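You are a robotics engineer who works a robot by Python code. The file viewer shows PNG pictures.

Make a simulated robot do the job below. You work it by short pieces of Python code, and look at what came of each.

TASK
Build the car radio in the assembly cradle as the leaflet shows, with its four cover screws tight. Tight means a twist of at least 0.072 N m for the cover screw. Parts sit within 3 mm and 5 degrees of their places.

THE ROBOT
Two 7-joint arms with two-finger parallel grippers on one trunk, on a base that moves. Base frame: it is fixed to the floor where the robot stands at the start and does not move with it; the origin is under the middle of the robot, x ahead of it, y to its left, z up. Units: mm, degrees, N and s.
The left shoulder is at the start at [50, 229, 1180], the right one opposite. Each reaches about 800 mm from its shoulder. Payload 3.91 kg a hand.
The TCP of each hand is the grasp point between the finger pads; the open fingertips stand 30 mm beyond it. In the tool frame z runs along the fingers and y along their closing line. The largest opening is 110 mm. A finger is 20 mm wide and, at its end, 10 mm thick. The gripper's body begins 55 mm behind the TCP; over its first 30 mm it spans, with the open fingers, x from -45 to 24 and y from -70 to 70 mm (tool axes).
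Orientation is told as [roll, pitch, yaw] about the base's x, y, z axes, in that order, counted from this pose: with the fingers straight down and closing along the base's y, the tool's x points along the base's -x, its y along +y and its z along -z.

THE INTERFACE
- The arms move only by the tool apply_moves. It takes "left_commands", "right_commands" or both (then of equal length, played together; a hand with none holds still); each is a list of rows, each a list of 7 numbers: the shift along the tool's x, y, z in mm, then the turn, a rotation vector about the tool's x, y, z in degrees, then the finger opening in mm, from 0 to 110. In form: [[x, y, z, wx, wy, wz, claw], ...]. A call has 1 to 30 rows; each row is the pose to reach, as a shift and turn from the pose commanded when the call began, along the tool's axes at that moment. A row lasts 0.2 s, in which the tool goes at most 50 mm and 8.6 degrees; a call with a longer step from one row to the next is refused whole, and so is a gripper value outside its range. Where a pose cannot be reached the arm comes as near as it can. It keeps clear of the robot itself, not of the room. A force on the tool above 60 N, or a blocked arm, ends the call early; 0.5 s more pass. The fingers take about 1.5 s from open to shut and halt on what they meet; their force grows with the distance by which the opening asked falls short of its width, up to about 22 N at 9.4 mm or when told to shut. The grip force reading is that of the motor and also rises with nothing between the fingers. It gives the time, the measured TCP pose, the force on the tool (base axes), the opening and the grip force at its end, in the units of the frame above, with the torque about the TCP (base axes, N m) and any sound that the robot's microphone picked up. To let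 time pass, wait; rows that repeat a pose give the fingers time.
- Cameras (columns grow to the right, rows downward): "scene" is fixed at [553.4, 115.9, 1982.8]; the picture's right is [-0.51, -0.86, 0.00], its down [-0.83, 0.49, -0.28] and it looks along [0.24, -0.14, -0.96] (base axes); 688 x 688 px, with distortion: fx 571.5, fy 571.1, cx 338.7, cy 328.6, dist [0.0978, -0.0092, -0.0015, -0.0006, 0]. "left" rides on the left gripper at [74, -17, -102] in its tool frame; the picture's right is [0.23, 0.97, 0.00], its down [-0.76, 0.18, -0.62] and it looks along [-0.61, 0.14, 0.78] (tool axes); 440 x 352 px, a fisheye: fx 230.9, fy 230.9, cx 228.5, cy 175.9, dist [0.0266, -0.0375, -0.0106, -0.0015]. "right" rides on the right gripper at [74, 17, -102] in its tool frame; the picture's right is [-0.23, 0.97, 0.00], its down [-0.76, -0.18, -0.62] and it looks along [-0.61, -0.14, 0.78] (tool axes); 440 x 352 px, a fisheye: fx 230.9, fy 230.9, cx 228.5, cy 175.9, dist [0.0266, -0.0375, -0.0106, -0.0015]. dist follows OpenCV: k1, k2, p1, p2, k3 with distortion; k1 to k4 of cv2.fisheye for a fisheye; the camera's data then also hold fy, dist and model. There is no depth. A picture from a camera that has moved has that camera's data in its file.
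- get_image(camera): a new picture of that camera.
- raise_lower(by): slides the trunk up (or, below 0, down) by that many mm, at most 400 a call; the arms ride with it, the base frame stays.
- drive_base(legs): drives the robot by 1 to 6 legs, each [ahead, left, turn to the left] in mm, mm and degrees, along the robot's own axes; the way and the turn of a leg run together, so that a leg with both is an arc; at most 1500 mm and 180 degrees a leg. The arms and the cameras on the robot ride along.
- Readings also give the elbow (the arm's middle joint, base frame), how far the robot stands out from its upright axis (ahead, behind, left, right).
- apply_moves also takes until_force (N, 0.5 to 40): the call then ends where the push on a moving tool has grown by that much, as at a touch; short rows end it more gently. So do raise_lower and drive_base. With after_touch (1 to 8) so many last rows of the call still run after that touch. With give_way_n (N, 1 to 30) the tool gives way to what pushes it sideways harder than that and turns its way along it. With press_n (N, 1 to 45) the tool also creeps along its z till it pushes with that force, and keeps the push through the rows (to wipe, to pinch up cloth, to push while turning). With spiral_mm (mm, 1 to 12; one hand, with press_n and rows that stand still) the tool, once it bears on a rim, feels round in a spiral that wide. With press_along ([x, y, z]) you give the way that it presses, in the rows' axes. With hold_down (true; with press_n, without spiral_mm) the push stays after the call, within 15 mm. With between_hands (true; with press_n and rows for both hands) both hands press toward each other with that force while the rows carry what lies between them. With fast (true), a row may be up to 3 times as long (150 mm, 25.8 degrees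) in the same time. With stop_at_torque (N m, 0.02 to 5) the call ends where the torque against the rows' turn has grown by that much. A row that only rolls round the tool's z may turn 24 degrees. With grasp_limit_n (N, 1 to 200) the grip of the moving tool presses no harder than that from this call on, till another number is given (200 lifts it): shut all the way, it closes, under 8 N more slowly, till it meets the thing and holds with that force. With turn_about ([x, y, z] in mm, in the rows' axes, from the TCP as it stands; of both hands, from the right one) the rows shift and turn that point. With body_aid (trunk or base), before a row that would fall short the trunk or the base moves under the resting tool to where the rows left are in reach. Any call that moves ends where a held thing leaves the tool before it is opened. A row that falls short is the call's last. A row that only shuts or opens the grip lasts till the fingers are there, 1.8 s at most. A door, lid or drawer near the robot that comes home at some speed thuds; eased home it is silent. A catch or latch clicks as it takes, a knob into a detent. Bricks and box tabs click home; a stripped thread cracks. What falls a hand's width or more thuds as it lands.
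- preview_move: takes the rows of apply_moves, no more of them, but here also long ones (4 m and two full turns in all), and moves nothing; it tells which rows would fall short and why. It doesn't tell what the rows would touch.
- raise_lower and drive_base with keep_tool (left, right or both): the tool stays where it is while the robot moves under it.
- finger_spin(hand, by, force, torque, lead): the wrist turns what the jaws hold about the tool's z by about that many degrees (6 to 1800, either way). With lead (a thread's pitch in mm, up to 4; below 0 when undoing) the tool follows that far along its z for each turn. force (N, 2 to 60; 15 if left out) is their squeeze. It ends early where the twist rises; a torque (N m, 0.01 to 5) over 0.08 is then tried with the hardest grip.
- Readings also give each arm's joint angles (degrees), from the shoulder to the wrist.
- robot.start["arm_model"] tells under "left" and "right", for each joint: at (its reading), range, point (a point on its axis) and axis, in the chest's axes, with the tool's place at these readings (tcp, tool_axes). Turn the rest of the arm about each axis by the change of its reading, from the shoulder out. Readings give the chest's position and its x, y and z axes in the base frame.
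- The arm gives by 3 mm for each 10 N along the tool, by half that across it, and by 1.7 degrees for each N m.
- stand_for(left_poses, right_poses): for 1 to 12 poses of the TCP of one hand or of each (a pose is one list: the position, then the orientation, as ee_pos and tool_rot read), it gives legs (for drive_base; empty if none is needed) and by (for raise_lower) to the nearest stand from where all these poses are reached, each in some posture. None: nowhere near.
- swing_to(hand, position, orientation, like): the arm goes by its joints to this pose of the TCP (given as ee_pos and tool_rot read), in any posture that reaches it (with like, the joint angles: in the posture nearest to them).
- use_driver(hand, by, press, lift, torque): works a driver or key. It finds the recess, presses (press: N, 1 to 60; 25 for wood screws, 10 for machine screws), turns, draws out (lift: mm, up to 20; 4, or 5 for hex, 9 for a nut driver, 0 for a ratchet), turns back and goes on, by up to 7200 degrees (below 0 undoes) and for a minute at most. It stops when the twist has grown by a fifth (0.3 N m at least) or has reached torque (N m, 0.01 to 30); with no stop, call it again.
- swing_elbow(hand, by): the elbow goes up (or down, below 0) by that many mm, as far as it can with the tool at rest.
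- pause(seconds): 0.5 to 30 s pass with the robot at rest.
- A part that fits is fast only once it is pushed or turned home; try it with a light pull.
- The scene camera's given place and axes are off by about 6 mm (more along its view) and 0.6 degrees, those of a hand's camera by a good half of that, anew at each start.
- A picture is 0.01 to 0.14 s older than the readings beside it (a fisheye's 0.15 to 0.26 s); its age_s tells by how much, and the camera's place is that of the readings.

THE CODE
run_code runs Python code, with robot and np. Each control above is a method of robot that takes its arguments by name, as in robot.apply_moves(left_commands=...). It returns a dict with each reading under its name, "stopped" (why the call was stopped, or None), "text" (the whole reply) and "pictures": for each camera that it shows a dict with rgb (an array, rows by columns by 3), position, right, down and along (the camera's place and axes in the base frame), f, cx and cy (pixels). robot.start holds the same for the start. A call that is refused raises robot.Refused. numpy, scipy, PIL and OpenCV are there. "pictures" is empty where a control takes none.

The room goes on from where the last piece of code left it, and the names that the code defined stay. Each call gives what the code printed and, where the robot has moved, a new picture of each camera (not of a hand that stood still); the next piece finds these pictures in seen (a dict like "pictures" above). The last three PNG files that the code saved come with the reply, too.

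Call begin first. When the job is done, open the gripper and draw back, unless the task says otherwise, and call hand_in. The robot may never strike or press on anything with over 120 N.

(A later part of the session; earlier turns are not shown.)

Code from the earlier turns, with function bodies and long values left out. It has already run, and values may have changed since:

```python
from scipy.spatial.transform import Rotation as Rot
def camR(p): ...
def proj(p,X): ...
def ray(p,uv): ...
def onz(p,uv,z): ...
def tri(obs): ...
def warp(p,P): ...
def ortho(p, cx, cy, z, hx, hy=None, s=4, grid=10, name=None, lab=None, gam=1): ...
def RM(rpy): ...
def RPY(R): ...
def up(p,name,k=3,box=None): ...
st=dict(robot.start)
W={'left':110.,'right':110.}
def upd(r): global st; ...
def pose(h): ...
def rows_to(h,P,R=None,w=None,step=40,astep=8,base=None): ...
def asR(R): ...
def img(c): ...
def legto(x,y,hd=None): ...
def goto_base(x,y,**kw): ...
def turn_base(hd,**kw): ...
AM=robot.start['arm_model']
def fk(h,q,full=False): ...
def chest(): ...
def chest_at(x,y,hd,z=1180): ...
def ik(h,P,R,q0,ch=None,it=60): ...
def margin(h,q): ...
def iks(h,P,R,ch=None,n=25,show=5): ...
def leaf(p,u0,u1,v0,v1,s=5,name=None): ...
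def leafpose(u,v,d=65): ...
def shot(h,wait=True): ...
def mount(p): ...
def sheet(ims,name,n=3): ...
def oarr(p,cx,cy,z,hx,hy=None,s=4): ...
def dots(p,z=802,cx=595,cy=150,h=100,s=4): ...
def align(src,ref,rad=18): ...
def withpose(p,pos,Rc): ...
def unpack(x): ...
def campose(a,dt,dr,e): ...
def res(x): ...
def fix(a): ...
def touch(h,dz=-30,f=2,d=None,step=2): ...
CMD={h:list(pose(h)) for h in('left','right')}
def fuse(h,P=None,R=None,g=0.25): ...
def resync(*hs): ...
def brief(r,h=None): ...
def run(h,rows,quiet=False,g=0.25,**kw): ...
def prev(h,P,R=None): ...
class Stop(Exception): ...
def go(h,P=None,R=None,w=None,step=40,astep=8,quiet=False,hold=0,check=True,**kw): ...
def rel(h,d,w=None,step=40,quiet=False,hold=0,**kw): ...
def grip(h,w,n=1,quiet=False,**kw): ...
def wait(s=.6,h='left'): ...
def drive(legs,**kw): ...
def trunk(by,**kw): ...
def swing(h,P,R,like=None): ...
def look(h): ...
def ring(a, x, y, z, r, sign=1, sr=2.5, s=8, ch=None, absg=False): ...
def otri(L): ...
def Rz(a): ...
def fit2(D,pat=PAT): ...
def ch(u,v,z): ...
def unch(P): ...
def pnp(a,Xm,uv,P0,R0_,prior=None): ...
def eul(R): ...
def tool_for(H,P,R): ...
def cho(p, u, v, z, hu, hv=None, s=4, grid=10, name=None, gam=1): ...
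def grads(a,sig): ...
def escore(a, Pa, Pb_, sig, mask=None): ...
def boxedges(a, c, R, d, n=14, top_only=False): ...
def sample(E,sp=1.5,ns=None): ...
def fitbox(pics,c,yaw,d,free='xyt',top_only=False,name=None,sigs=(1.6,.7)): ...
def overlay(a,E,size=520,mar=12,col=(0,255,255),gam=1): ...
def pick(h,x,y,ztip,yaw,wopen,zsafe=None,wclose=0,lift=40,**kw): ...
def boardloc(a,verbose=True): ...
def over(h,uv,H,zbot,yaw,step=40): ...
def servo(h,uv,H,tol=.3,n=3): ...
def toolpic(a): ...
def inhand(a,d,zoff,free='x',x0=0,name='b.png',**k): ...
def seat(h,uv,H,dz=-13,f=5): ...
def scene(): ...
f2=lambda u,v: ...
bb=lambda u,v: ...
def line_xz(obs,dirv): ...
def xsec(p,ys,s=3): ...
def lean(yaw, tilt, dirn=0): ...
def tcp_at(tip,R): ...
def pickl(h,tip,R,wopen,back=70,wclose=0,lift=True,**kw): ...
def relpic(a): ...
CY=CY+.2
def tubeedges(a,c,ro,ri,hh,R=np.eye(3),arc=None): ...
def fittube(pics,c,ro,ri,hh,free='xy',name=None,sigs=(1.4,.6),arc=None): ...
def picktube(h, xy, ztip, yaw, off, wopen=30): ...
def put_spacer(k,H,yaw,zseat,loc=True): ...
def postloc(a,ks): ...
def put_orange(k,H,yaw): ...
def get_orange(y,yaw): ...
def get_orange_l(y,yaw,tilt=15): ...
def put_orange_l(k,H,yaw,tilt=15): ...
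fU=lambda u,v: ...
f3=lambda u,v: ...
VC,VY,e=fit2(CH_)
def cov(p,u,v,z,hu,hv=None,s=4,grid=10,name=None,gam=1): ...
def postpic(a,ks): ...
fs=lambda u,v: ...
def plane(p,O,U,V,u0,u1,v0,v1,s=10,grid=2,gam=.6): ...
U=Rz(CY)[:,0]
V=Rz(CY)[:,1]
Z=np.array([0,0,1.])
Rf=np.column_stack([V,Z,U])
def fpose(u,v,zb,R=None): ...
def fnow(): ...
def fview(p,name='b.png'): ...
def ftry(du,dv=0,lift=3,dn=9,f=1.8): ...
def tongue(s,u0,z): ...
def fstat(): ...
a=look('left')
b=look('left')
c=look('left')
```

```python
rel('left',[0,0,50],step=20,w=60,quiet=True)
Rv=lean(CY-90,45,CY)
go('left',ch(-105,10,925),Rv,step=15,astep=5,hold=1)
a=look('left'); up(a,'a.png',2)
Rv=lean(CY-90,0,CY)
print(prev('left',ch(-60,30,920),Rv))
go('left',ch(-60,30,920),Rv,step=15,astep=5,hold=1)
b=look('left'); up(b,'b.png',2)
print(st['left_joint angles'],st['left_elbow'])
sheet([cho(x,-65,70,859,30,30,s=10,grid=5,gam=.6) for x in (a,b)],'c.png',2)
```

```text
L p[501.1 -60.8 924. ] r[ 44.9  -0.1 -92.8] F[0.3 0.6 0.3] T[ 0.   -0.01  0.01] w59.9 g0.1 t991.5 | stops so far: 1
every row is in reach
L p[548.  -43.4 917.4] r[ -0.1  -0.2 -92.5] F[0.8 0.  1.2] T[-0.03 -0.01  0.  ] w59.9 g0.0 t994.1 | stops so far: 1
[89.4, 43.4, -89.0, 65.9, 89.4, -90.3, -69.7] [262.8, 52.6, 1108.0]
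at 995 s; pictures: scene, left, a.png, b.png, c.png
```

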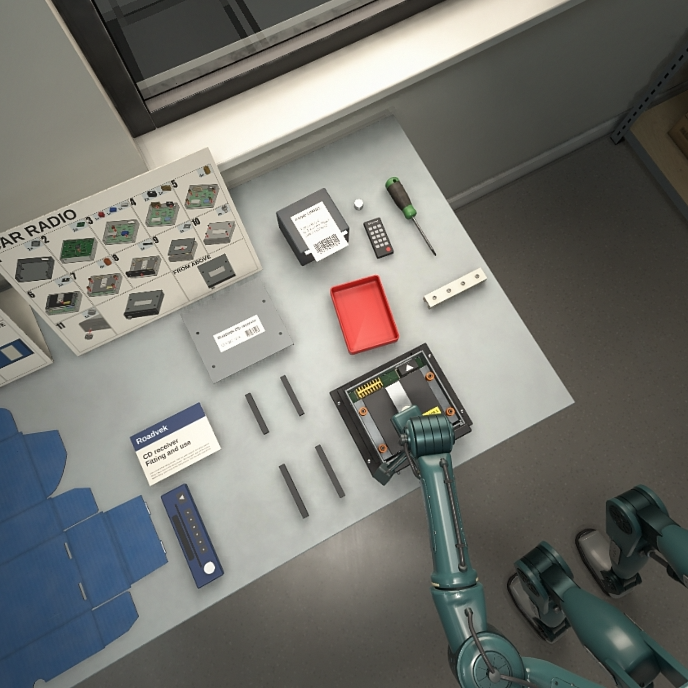

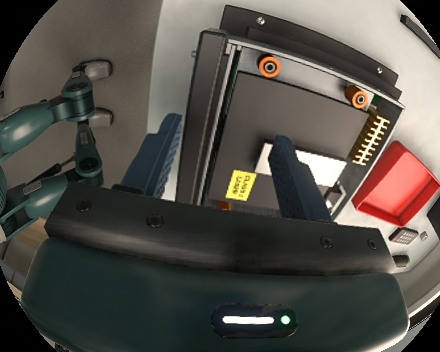

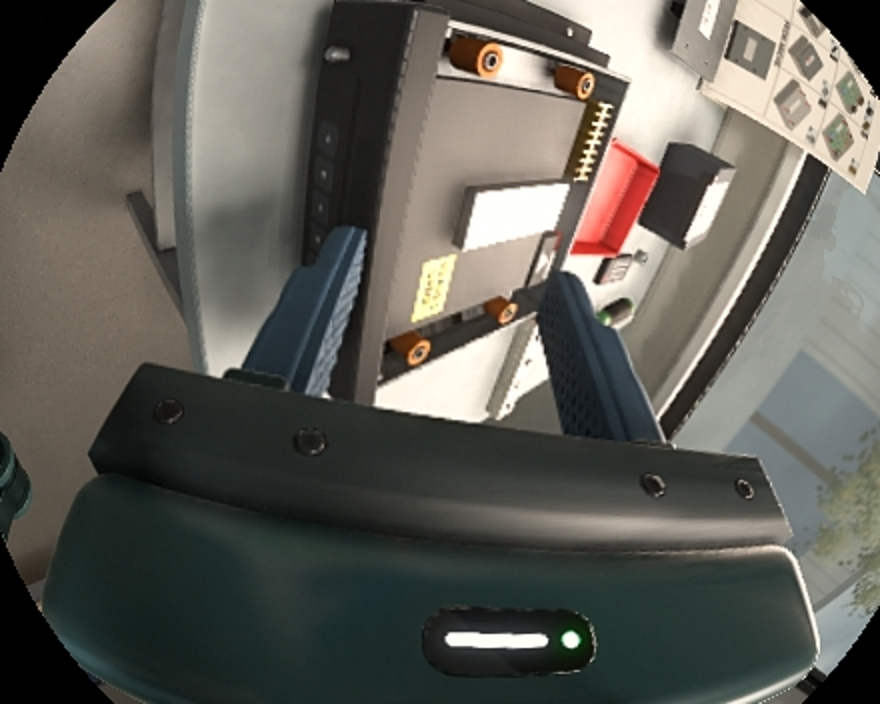

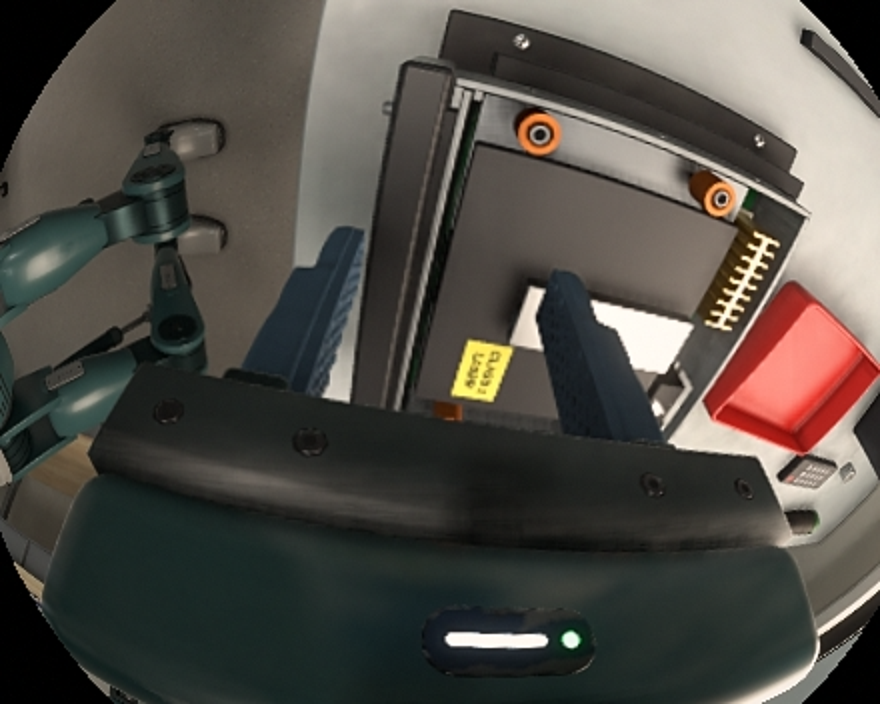

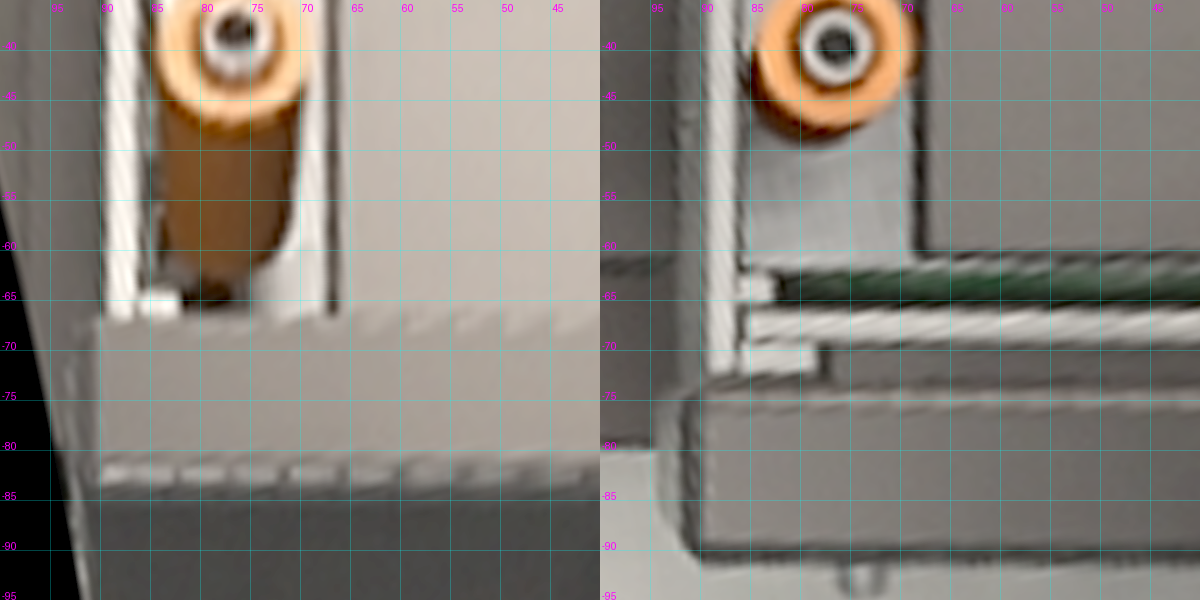

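```python
print(st['right_tool_rot'],st['right_joint angles'],AM['right']['range'],st['stands out'])
UV=Rz(VY)[:,0]; VV=Rz(VY)[:,1]
def cvp(u,v,z): return np.r_[np.array(VC)+Rz(VY)[:2,:2]@[u,v],z]
for bx,cz,t in [(180,1111,40),(200,1111,40),(200,1050,40),(200,1050,50),(200,1000,45),(230,1050,35),(260,1050,25)]:
    Rl=lean(VY,t,VY); print(bx,cz,t)
    for h,sg in (('left',1),('right',-1)):
        o=iks(h,tcp_at(cvp(14,sg*101,818),Rl),Rl,chest_at(bx,165,0,cz),n=14,show=2)
```

```text
[0.0, 0.0, -0.3] [78.7, 62.3, -63.6, 143.1, -79.9, 104.0, -99.2] [[-66.0, 170.0], [-23.0, 147.0], [-147.0, 147.0], [2.0, 144.0], [-164.0, 164.0], [-115.0, 115.0], [-172.0, 172.0]] [631.0, 295.0, 486.0, 559.0]
180 1111 40
  m22 [ 75.  -1. -78.  29.  50. -48.  37.] elbow [ 530.  369. 1033.]
  m21 [  71.   -2.  -64.   29. -143.   50. -147.] elbow [ 526.  365. 1020.]
  m25 [  89.    8. -122.   44. -102.   38. -123.] elbow [ 539.  -90. 1094.]
  m23 [  70.   10.  -71.   44. -141.   55. -137.] elbow [ 523.  -99. 1014.]
200 1111 40
  m29 [ 80.   6. -97.  43.  58. -47.  50.] elbow [ 555.  406. 1053.]
  m24 [ 63.   1. -50.  43.  23. -59.  33.] elbow [533. 383. 983.]
  m31 [ 58.   8. -43.  54.  18. -64.  35.] elbow [519. -91. 958.]
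  m30 [ 57.   7. -41.  54.  16. -65.  33.] elbow [517. -87. 955.]
200 1050 40
  m31 [  88.    8. -101.   49. -115.   51. -129.] elbow [ 559.  418. 1035.]
  m3 [ 103.   -2. -144.   49.  -74.   32. -127.] elbow [ 555.  373. 1105.]
  m38 [  92.   16. -109.   59.   67.  -50.   60.] elbow [ 553. -133. 1057.]
  m37 [ 68.  14. -58.  59.  32. -69.  41.] elbow [ 537. -121.  946.]
200 1050 50
  m31 [  93.   10. -116.   59.   54.  -42.   74.] elbow [ 558.  432. 1056.]
  m28 [ 59.   5. -46.  59.  13. -62.  37.] elbow [524. 405. 904.]
  m43 [ 68.  20. -68.  68.  26. -61.  55.] elbow [ 529. -150.  945.]
  m22 [ 48.  -1. -20.  67.  -4. -67.  23.] elbow [494. -53. 858.]
200 1000 45
  m35 [ 86.  12. -88.  57.  52. -57.  53.] elbow [557. 439. 981.]
  m35 [  90.   12.  -97.   57. -122.   54. -125.] elbow [ 557.  438. 1000.]
  m43 [  95.   20. -104.   65. -121.   54. -117.] elbow [ 547. -152. 1020.]
  m40 [  96.   20. -107.   66.   61.  -52.   65.] elbow [ 547. -150. 1027.]
230 1050 35
  m35 [ 83.  12. -86.  56.  57. -63.  48.] elbow [ 585.  437. 1012.]
  m34 [  90.   11. -101.   56.   69.  -56.   52.] elbow [ 588.  434. 1045.]
  m30 [ 58.   7. -34.  65.  17. -82.  30.] elbow [550. -90. 899.]
  m16 [  65.   15.  -52.   65. -148.   78. -140.] elbow [ 561. -127.  933.]
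260 1050 25
  m33 [ 78.  10. -72.  55.  55. -77.  41.] elbow [613. 428. 991.]
  m26 [  72.    7.  -57.   55. -138.   82. -144.] elbow [607. 413. 963.]
  m40 [  82.   21.  -81.   65. -118.   75. -132.] elbow [ 605. -154. 1010.]
  m39 [ 80.  20. -79.  65.  60. -76.  48.] elbow [ 604. -153. 1005.]
at 995 s; pictures: none, as the robot has not moved
```

```python
rel('left',[0,0,90],step=30,quiet=True)
goto_base(-20,134)
bx,by,bh=st['robot x, y, heading']
TL=42; Rl=lean(VY,TL,VY)
Ph=lambda sg,gap,z: tcp_at(cvp(14,sg*gap,z),Rl)
off=np.array([bx-200,by-134,0])
go('left',Ph(1,125,985)+off,Rl,w=0,step=30,astep=6)
go('right',Ph(-1,125,985)+off,Rl,w=0,step=30,astep=6)
print(st['left_joint angles'],st['left_elbow'],st['right_joint angles'],st['right_elbow'],st['chest position'])
```

```text
base [-16.4, 135.1, -0.2] L [556.0, 459.8, 1009.1] R [253.3, -80.7, 971.7] 
L p[ 703.7  262.3 1007.5] r[  0.2 -41.9  -3.1] F[-0.7 -0.2 -0.2] T[ 0.01 -0.02 -0.04] w0.2 g17.2 t1004.7 | stops so far: 1
R p[ 691.6   10.3 1007.4] r[ -0.3 -41.8  -2.6] F[-0.2  0.9 -0.3] T[ 0.01  0.01 -0.01] w0.1 g17.5 t1008.1 | stops so far: 1
[92.1, 18.6, -86.2, 57.1, 62.7, -61.7, 41.5] [335.0, 440.5, 1122.1] [87.1, 16.0, -75.7, 59.3, -129.4, 70.4, -132.8] [334.5, -168.4, 1098.2] [-20.3, 133.7, 1111.3]
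at 1008 s; pictures: scene, right, left
```

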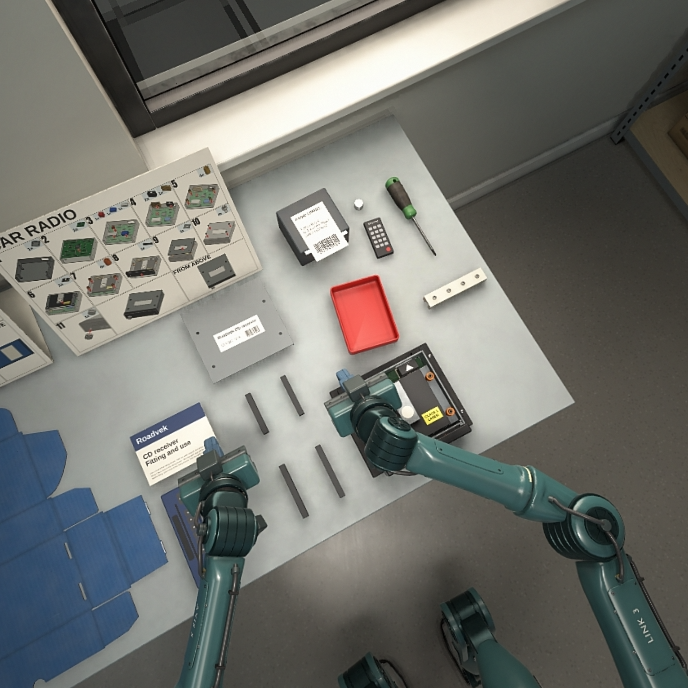

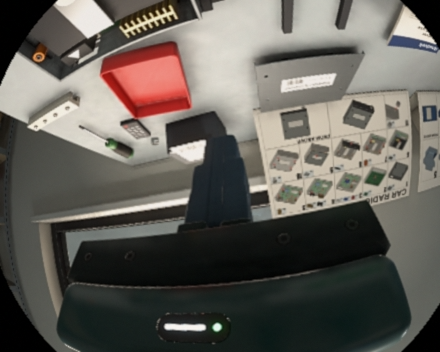

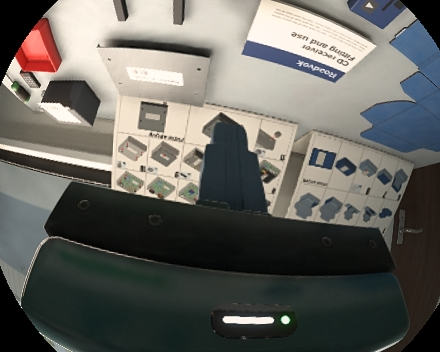

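```python
goto_base(200,134)
trunk(-60)
def both(PL=None,PR=None,RL=None,RR=None,step=20,astep=5,hold=0,quiet=False,**kw):
    T={'left':(PL,RL),'right':(PR,RR)}; n=1; D={}
    for h in T:
        p0,R0=CMD[h]; P=p0 if T[h][0] is None else np.array(T[h][0],float); R=R0 if T[h][1] is None else asR(T[h][1])
        d=R0.T@(P-p0); w=Rot.from_matrix(R0.T@R).as_rotvec(degrees=True); D[h]=(d,w,P,R)
        n=max(n,int(np.ceil(np.linalg.norm(d)/step)),int(np.ceil(np.linalg.norm(w)/astep)))
    assert n+hold<=30,n
    rows={h+'_commands':[list(map(float,np.r_[D[h][0]*min(1,(i+1)/n),D[h][1]*min(1,(i+1)/n),W[h]])) for i in range(n+hold)] for h in T}
    if max(np.linalg.norm(D[h][0]) for h in T)>15:
        t=robot.preview_move(**rows)['text']
        if 'every row' not in t: raise Stop(t)
    r=upd(robot.apply_moves(**rows,**kw))
    if r['stopped'] or 'press_n' in kw: resync()
    else:
        for h in T: fuse(h,D[h][2],D[h][3],.25)
    if not quiet or r['stopped']: brief(r)
    if r['stopped'] and 'until_force' not in kw: raise Stop(r['stopped'])
    return r
both(Ph(1,118,870),Ph(-1,118,870),Rl,Rl,hold=1)
print(st['left_joint angles'],st['left_elbow'],st['right_joint angles'],st['right_elbow'],st['chest position'])
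a=look('left'); up(a,'a.png',2)
cov(a,10,0,824.5,100,130,s=4,grid=10,name='b.png',gam=.8)
```

```text
base [195.7, 130.8, -0.1] L [920.0, 260.4, 1007.4] R [907.7, 10.3, 1007.9] 
L p[921.6 261.1 947.5] r[ -0.1 -42.3  -3. ] F[0.3 0.5 0.3] T[-0.01  0.   -0.01] w0.2 g17.7 R p[908.3  12.3 947.5] r[ -0.1 -42.   -2.6] F[ 1.  -0.2  0. ] T[0.02 0.03 0.02] w0.1 g17.3 t1011.5 | stops so far: 1
chest [195.4, 132.3, 1054.2] [751.0, 295.0, 374.0, 367.0]
L p[919.2 252.7 894.3] r[  0.  -42.3  -3. ] F[ 0.  -0.8 -0.2] T[ 0.04 -0.01  0.01] w0.2 g17.6 R p[907.9  16.1 892.2] r[ -0.2 -42.   -2.6] F[ 0.3  0.3 -0.3] T[0.04 0.   0.03] w0.1 g17.2 t1012.7 | stops so far: 1
[86.5, 17.9, -87.3, 57.5, 57.7, -57.1, 45.4] [547.8, 434.5, 1035.1] [82.0, 16.0, -78.4, 59.7, -132.8, 65.4, -129.1] [547.1, -163.1, 1018.7] [195.5, 132.2, 1054.2]
at 1013 s; pictures: scene, right, left, a.png, b.png
```

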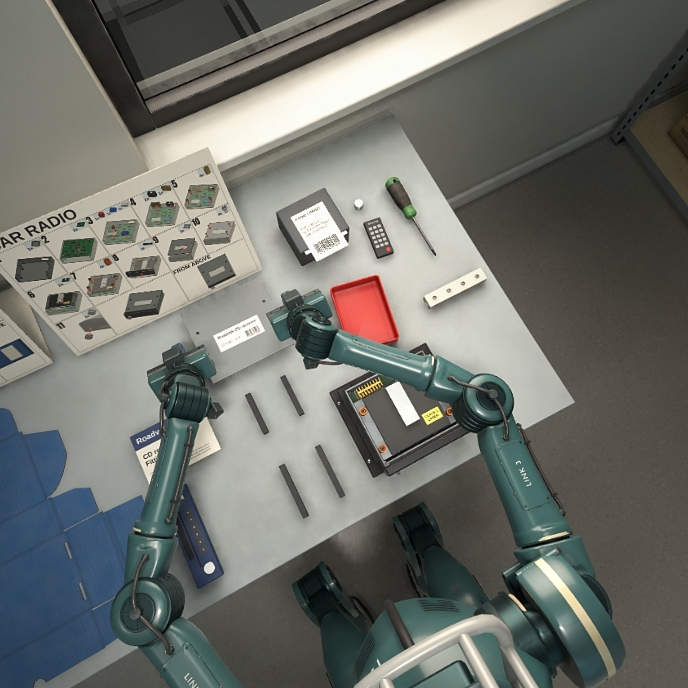

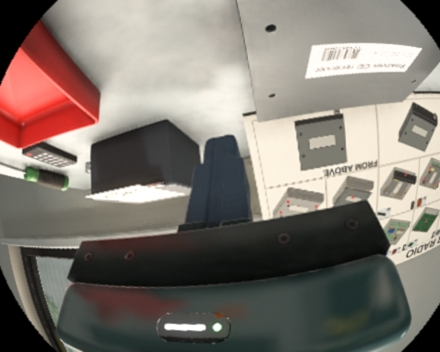

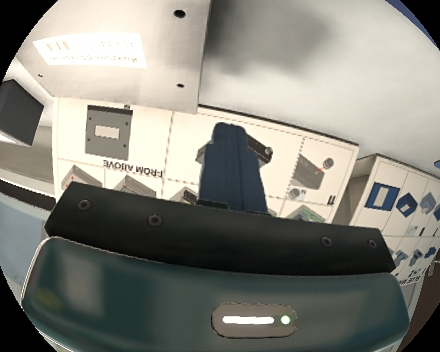

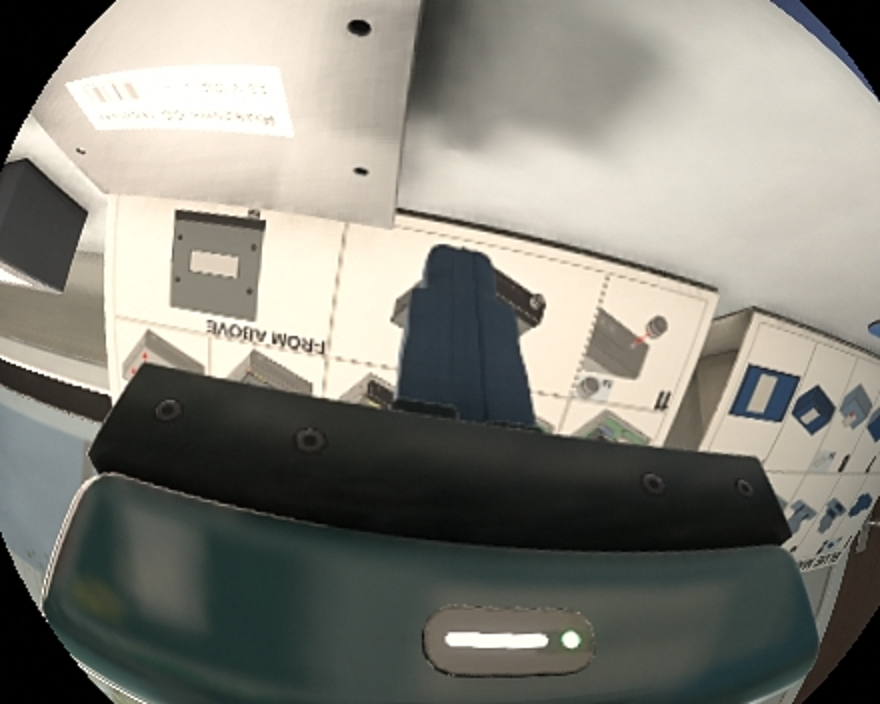

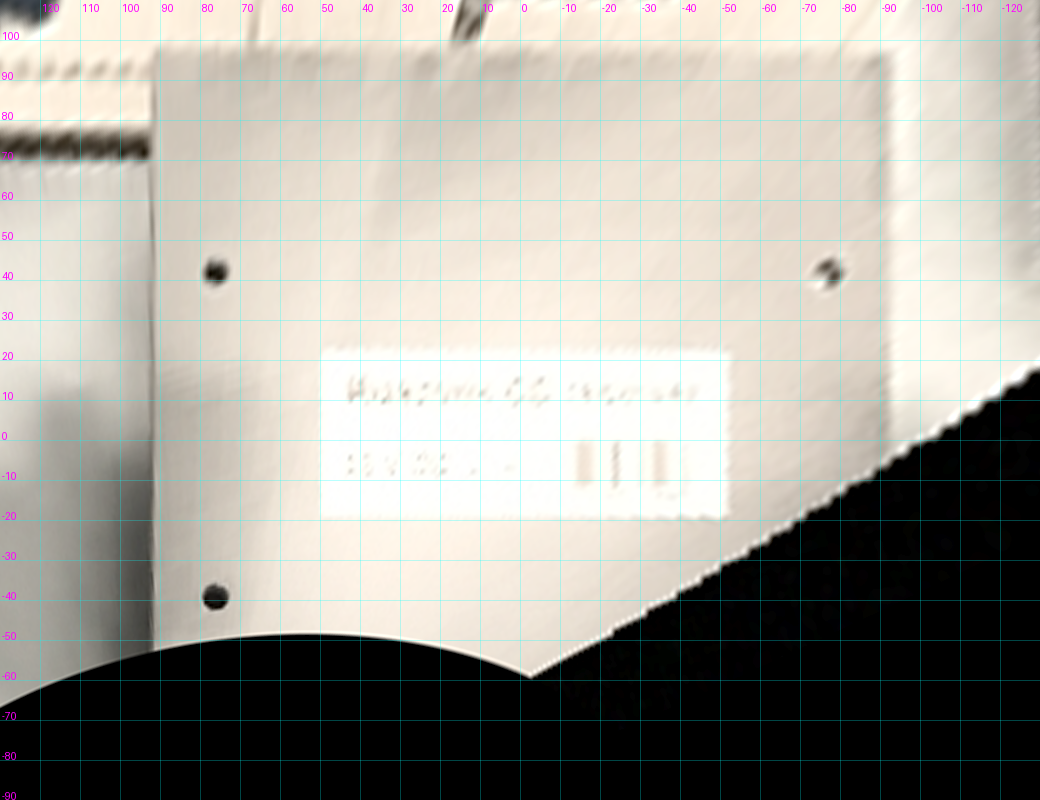

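```python
Ph=lambda sg,gap,z: tcp_at(cvp(18,sg*gap,z),Rl)
both(Ph(1,110,840),Ph(-1,110,840),Rl,Rl,step=10,quiet=True)
r=both(Ph(1,110,817),Ph(-1,110,817),Rl,Rl,step=2,until_force=3)
if not r['stopped']:
    r=both(Ph(1,104,817),Ph(-1,104,817),Rl,Rl,step=1,hold=2,until_force=2.5)
a=look('left'); b=shot('right')
sheet([up(a,'a.png',4,(150,60,330,220)),up(b,'a.png',4,(130,60,310,220))],'a.png',2)
```

```text
L p[921.3 244.5 837.6] r[  0.1 -41.9  -2.5] F[ 0.  -0.9 -0.8] T[ 0.01 -0.03 -0.07] w0.2 g17.9 R p[912.8  24.1 839.4] r[ -0.1 -42.   -2.6] F[ 0.2 -0.3  0.5] T[0.   0.   0.03] w0.1 g17.7 t1017.2 | stops so far: 1
L p[922.4 239.6 837.8] r[  0.1 -41.9  -2.5] F[ 0.2 -0.7  0.1] T[ 0.02 -0.03  0.  ] w0.2 g17.4 R p[913.7  30.3 839.9] r[ -0.1 -42.   -2.6] F[ 0.  -0.1 -0.7] T[ 0.01  0.   -0.06] w0.1 g17.2 t1020.0 | stops so far: 1
at 1021 s; pictures: scene, right, left, a.png
```

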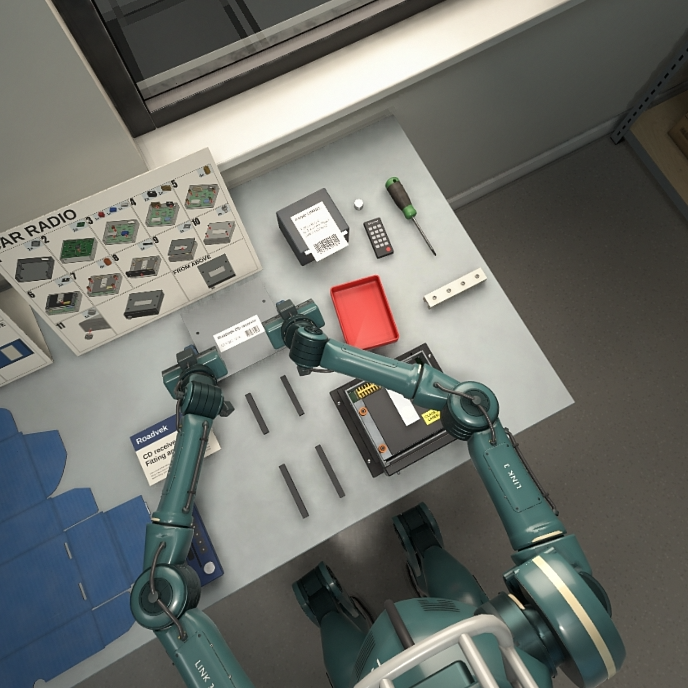

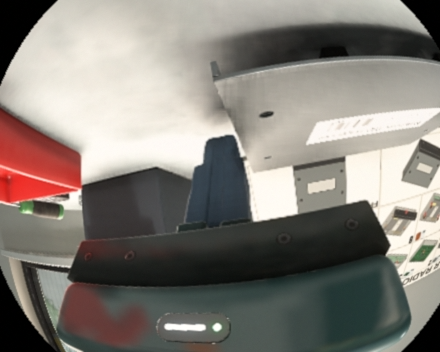

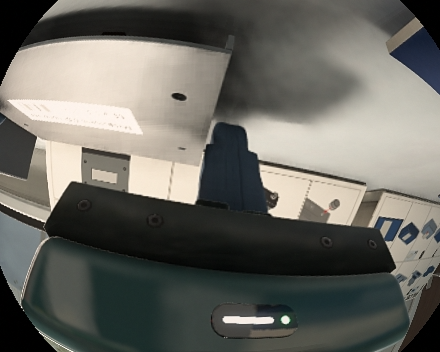

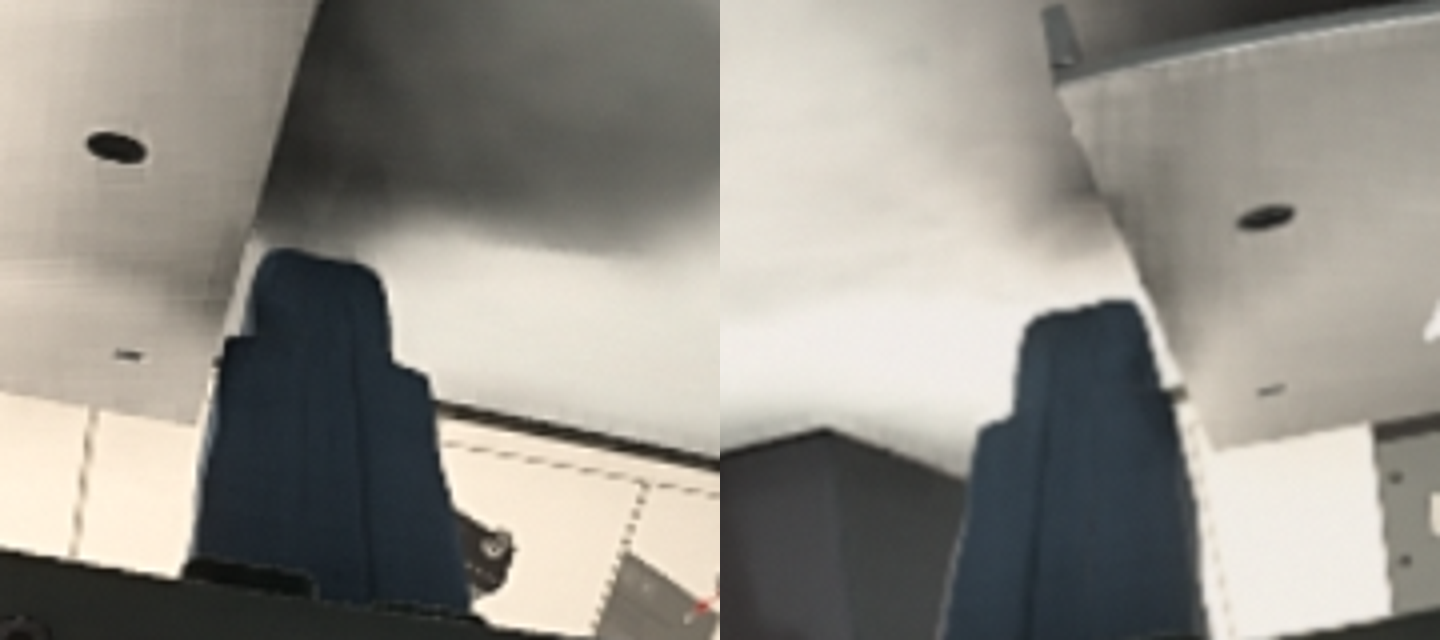

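```python
r=both(Ph(1,100,817),Ph(-1,100,817),Rl,Rl,step=.4,hold=2,until_force=3)
def mid_tool():
    return list(map(float,CMD['right'][1].T@((CMD['left'][0]-CMD['right'][0])/2)))
print(mid_tool())
SQ=15
r=both(hold=6,press_n=SQ,between_hands=True,turn_about=mid_tool())
print(r['text'])
a=look('left'); b=shot('right')
sheet([up(a,'a.png',4,(150,60,330,220)),up(b,'a.png',4,(130,60,310,220))],'a.png',2)
```

```text
L p[923.4 235.5 838.9] r[  0.1 -41.9  -2.8] F[-0.1  0.7 -0.9] T[ 0.    0.01 -0.01] w0.2 g16.8 R p[913.8  33.5 839.7] r[ -0.2 -42.   -2.6] F[ 0.3 -0.7 -0.8] T[-0.01  0.01  0.01] w0.1 g16.9 t1023.7 | stops so far: 1
[0.027852786756774005, 100.27851619475308, 0.02197514473325978]
L p[924.2 235.5 837.9] r[  1.4 -41.8  -2.5] F[-0.6 15.6  1.3] T[ 0.26 -0.06  0.15] w0.2 g17.1 R p[915.   35.6 840.2] r[ -1.1 -42.1  -3.2] F[ -2.3 -15.2   0.6] T[-0.24  0.04 -0.11] w0.1 g17.1 t1025.3 | stops so far: 1
clock: 1025.3
left_ee_pos: [924.2, 235.5, 837.9]
left_tool_rot: [1.4, -41.8, -2.5]
left_ft_force: [-0.6, 15.6, 1.3]
left_mean force: [0.42, 11.4, 1.41]
left_wrist_torque: [0.26, -0.06, 0.15]
left_width: 0.2
left_gripper_force: 17.1
left_joint angles: [81.5, 12.4, -87.9, 50.6, 52.7, -54.0, 48.0]
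left_elbow: [553.9, 405.9, 1007.8]
right_ee_pos: [915.0, 35.6, 840.2]
right_tool_rot: [-1.1, -42.1, -3.2]
right_ft_force: [-2.3, -15.2, 0.6]
right_mean force: [-1.07, -11.79, 0.93]
right_wrist_torque: [-0.24, 0.04, -0.11]
right_width: 0.1
right_gripper_force: 17.1
right_joint angles: [78.4, 10.2, -81.3, 51.7, -136.4, 60.4, -126.1]
right_elbow: [550.5, -134.2, 997.7]
left joints allow a turn about the tool's z of: [220.0, -170.0]
right joints allow a turn about the tool's z of: [310.0, -50.0]
trunk travel left (down, up): [-271.0, 232.0]
robot x, y, heading: [196.0, 130.8, -0.1]
stands out: [754.0, 295.0, 340.0, 332.0]
chest position: [195.1, 132.3, 1054.2]
chest axes: [[1.0, -0.0033, 0.0004], [0.0033, 1.0, 0.0], [-0.0004, 0.0, 1.0]]
stops so far: 1
at 1026 s; pictures: scene, right, left, a.png
```

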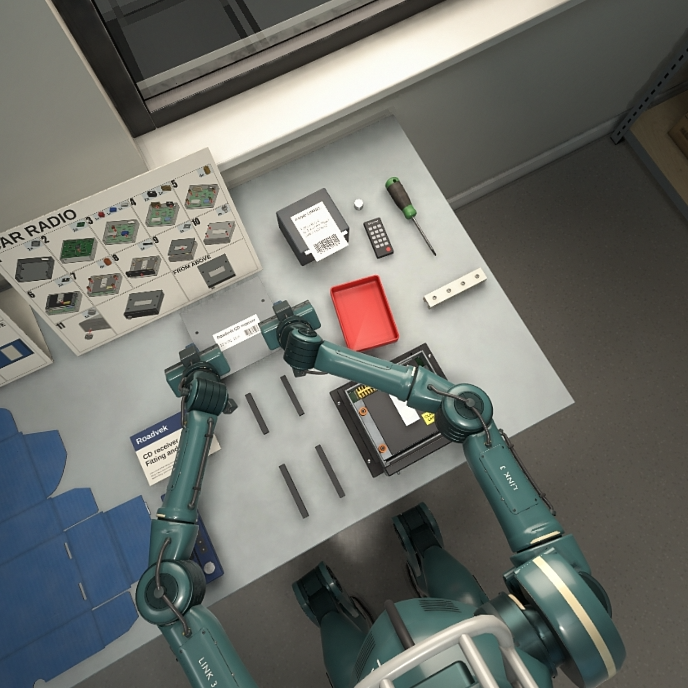

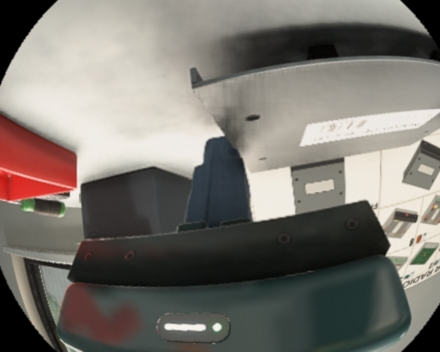

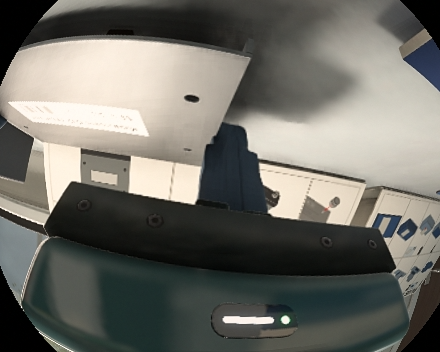

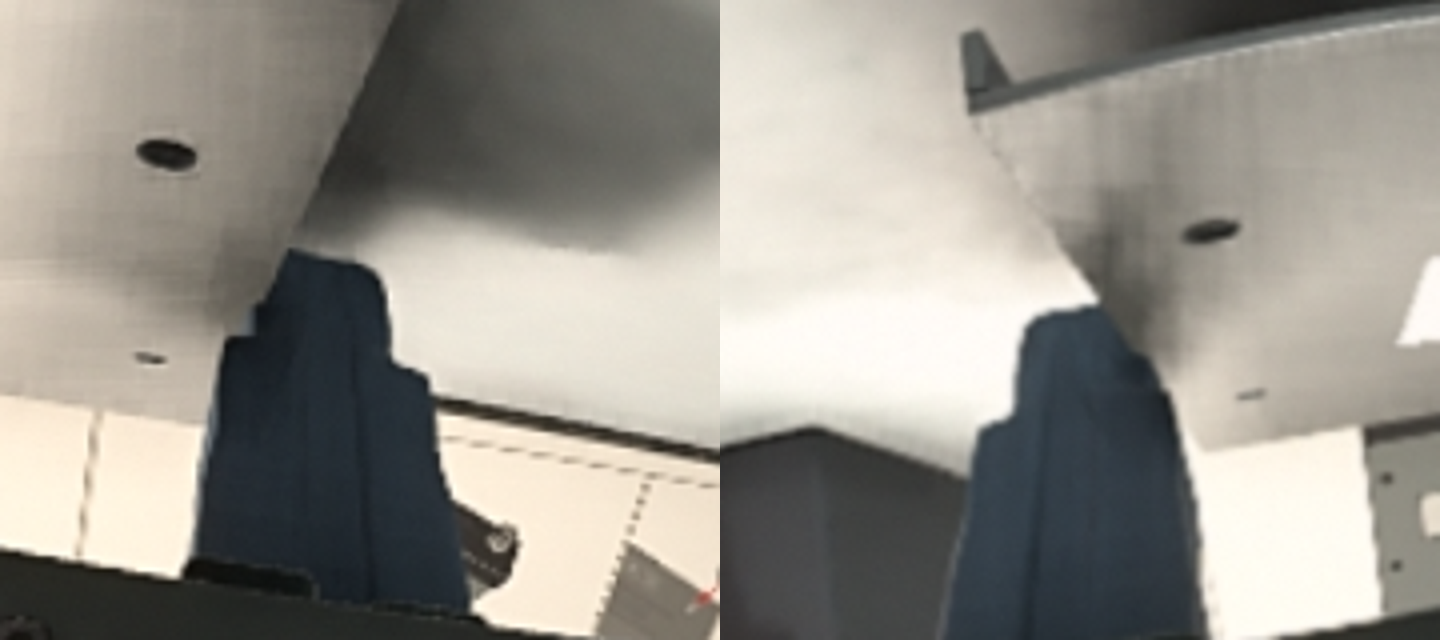

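```python
CA0=a; CB0=b
trunk(8)
wait(1)
brief(None); print(st['left_mean force'],st['right_mean force'])
a=look('left'); b=shot('right')
sheet([up(x,'a.png',2.5,bx_) for x,bx_ in ((CA0,(0,10,330,220)),(CB0,(110,10,440,220)),(a,(0,10,330,220)),(b,(110,10,440,220)))],'a.png',2)
```

```text
L p[925.4 235.4 845.7] r[  1.5 -41.7  -2.5] F[ 0.7 14.5 -1. ] T[ 0.31 -0.04  0.18] w0.2 g17.2 R p[916.2  35.  846. ] r[ -1.1 -41.9  -3.1] F[ -0.5 -15.2  -0.6] T[-0.29  0.07 -0.1 ] w0.1 g17.0 t1027.2 | stops so far: 1
chest [197.5, 130.4, 1059.2] [755.0, 295.0, 339.0, 332.0]
L p[925.3 235.4 846.1] r[  1.6 -41.7  -2.5] F[ 0.7 15.4  0.1] T[ 0.29 -0.02  0.15] w0.2 g17.0 t1028.2 | stops so far: 1
L p[925.3 235.4 846.1] r[  1.6 -41.7  -2.5] F[ 0.7 15.4  0.1] T[ 0.29 -0.02  0.15] w0.2 g17.0 R p[916.1  35.  846.4] r[ -1.2 -42.   -3.2] F[ -0.8 -16.7  -0.1] T[-0.3   0.04 -0.1 ] w0.1 g17.4 t1028.2
[1.16, 15.7, -0.69] [-0.96, -15.41, -0.95]
at 1029 s; pictures: scene, right, left, a.png
```

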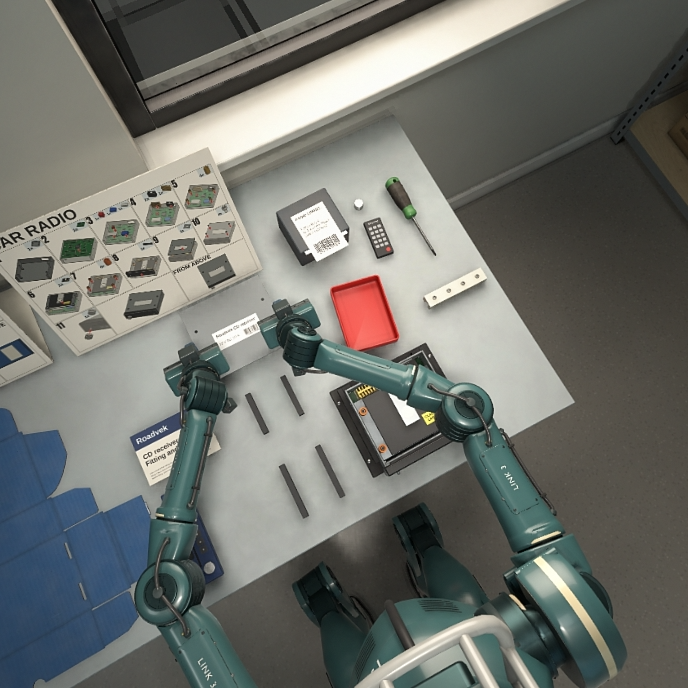

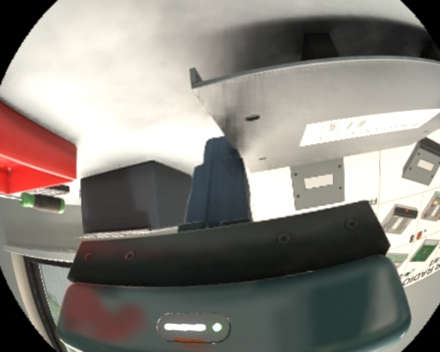

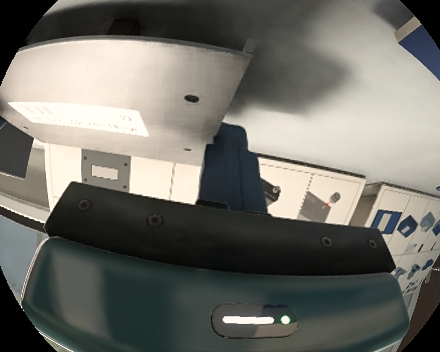

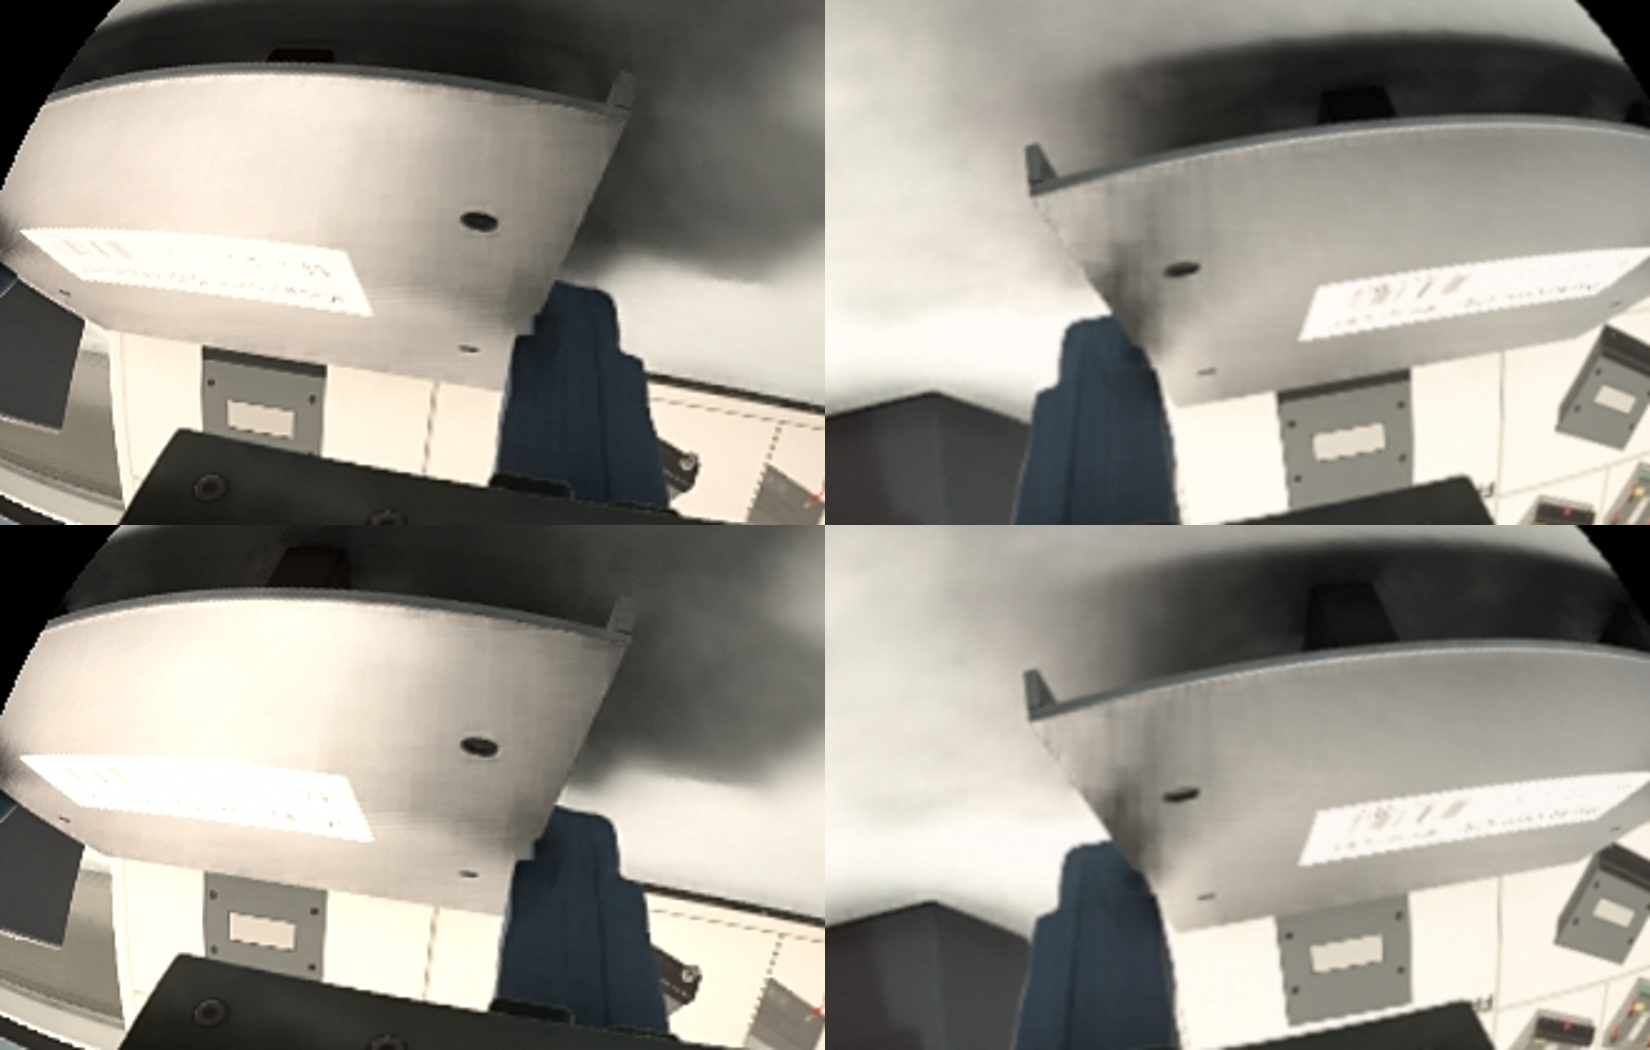

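```python
trunk(72)
def Rmid():
    return Rot.from_matrix(np.array([pose('left')[1],pose('right')[1]])).mean().as_matrix()
def sq(d=(0,0,0),rot=(0,0,0),step=8,astep=1,hold=1,quiet=False,**kw):
    R=Rmid(); dt=R.T@np.array(d,float); wt=R.T@np.array(rot,float)
    n=int(max(1,np.ceil(np.linalg.norm(dt)/step),np.ceil(np.linalg.norm(wt)/astep)))
    rows=[list(map(float,np.r_[dt*min(1,(i+1)/n),wt*min(1,(i+1)/n),0])) for i in range(n+hold)]
    mid=list(map(float,R.T@((pose('left')[0]-pose('right')[0])/2)))
    r=upd(robot.apply_moves(left_commands=rows,right_commands=rows,press_n=SQ,between_hands=True,turn_about=mid,**kw)); resync()
    if not quiet or r['stopped']: brief(r)
    if r['stopped'] and 'until_force' not in kw: raise Stop(r['stopped'])
    return r
sq([-100,0,0],step=5,hold=2)
a=look('left'); b=shot('right')
sheet([up(x,'a.png',2.5,bx_) for x,bx_ in ((CA0,(0,10,330,220)),(CB0,(110,10,440,220)),(a,(0,10,330,220)),(b,(110,10,440,220)))],'a.png',2)
```

```text
L p[924.1 234.6 916.2] r[  1.5 -41.7  -2.5] F[ 0.2 14.6 -1. ] T[ 0.29 -0.03  0.14] w0.2 g17.1 R p[914.7  35.5 916.1] r[ -1.2 -41.8  -3.2] F[ -1.  -15.4  -0.9] T[-0.29  0.06 -0.12] w0.1 g16.8 t1030.6 | stops so far: 1
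chest [197.6, 131.5, 1131.2] [755.0, 295.0, 339.0, 332.0]
L p[824.6 234.8 917.9] r[  1.5 -41.8  -2.4] F[ 0.9 14.4 -1.3] T[0.29 0.03 0.17] w0.2 g16.8 R p[816.6  36.9 916.8] r[ -1.2 -42.   -3.1] F[ -0.9 -14.7  -0.4] T[-0.3   0.01 -0.13] w0.1 g16.6 t1035.5 | stops so far: 1
at 1037 s; pictures: scene, right, left, a.png
```

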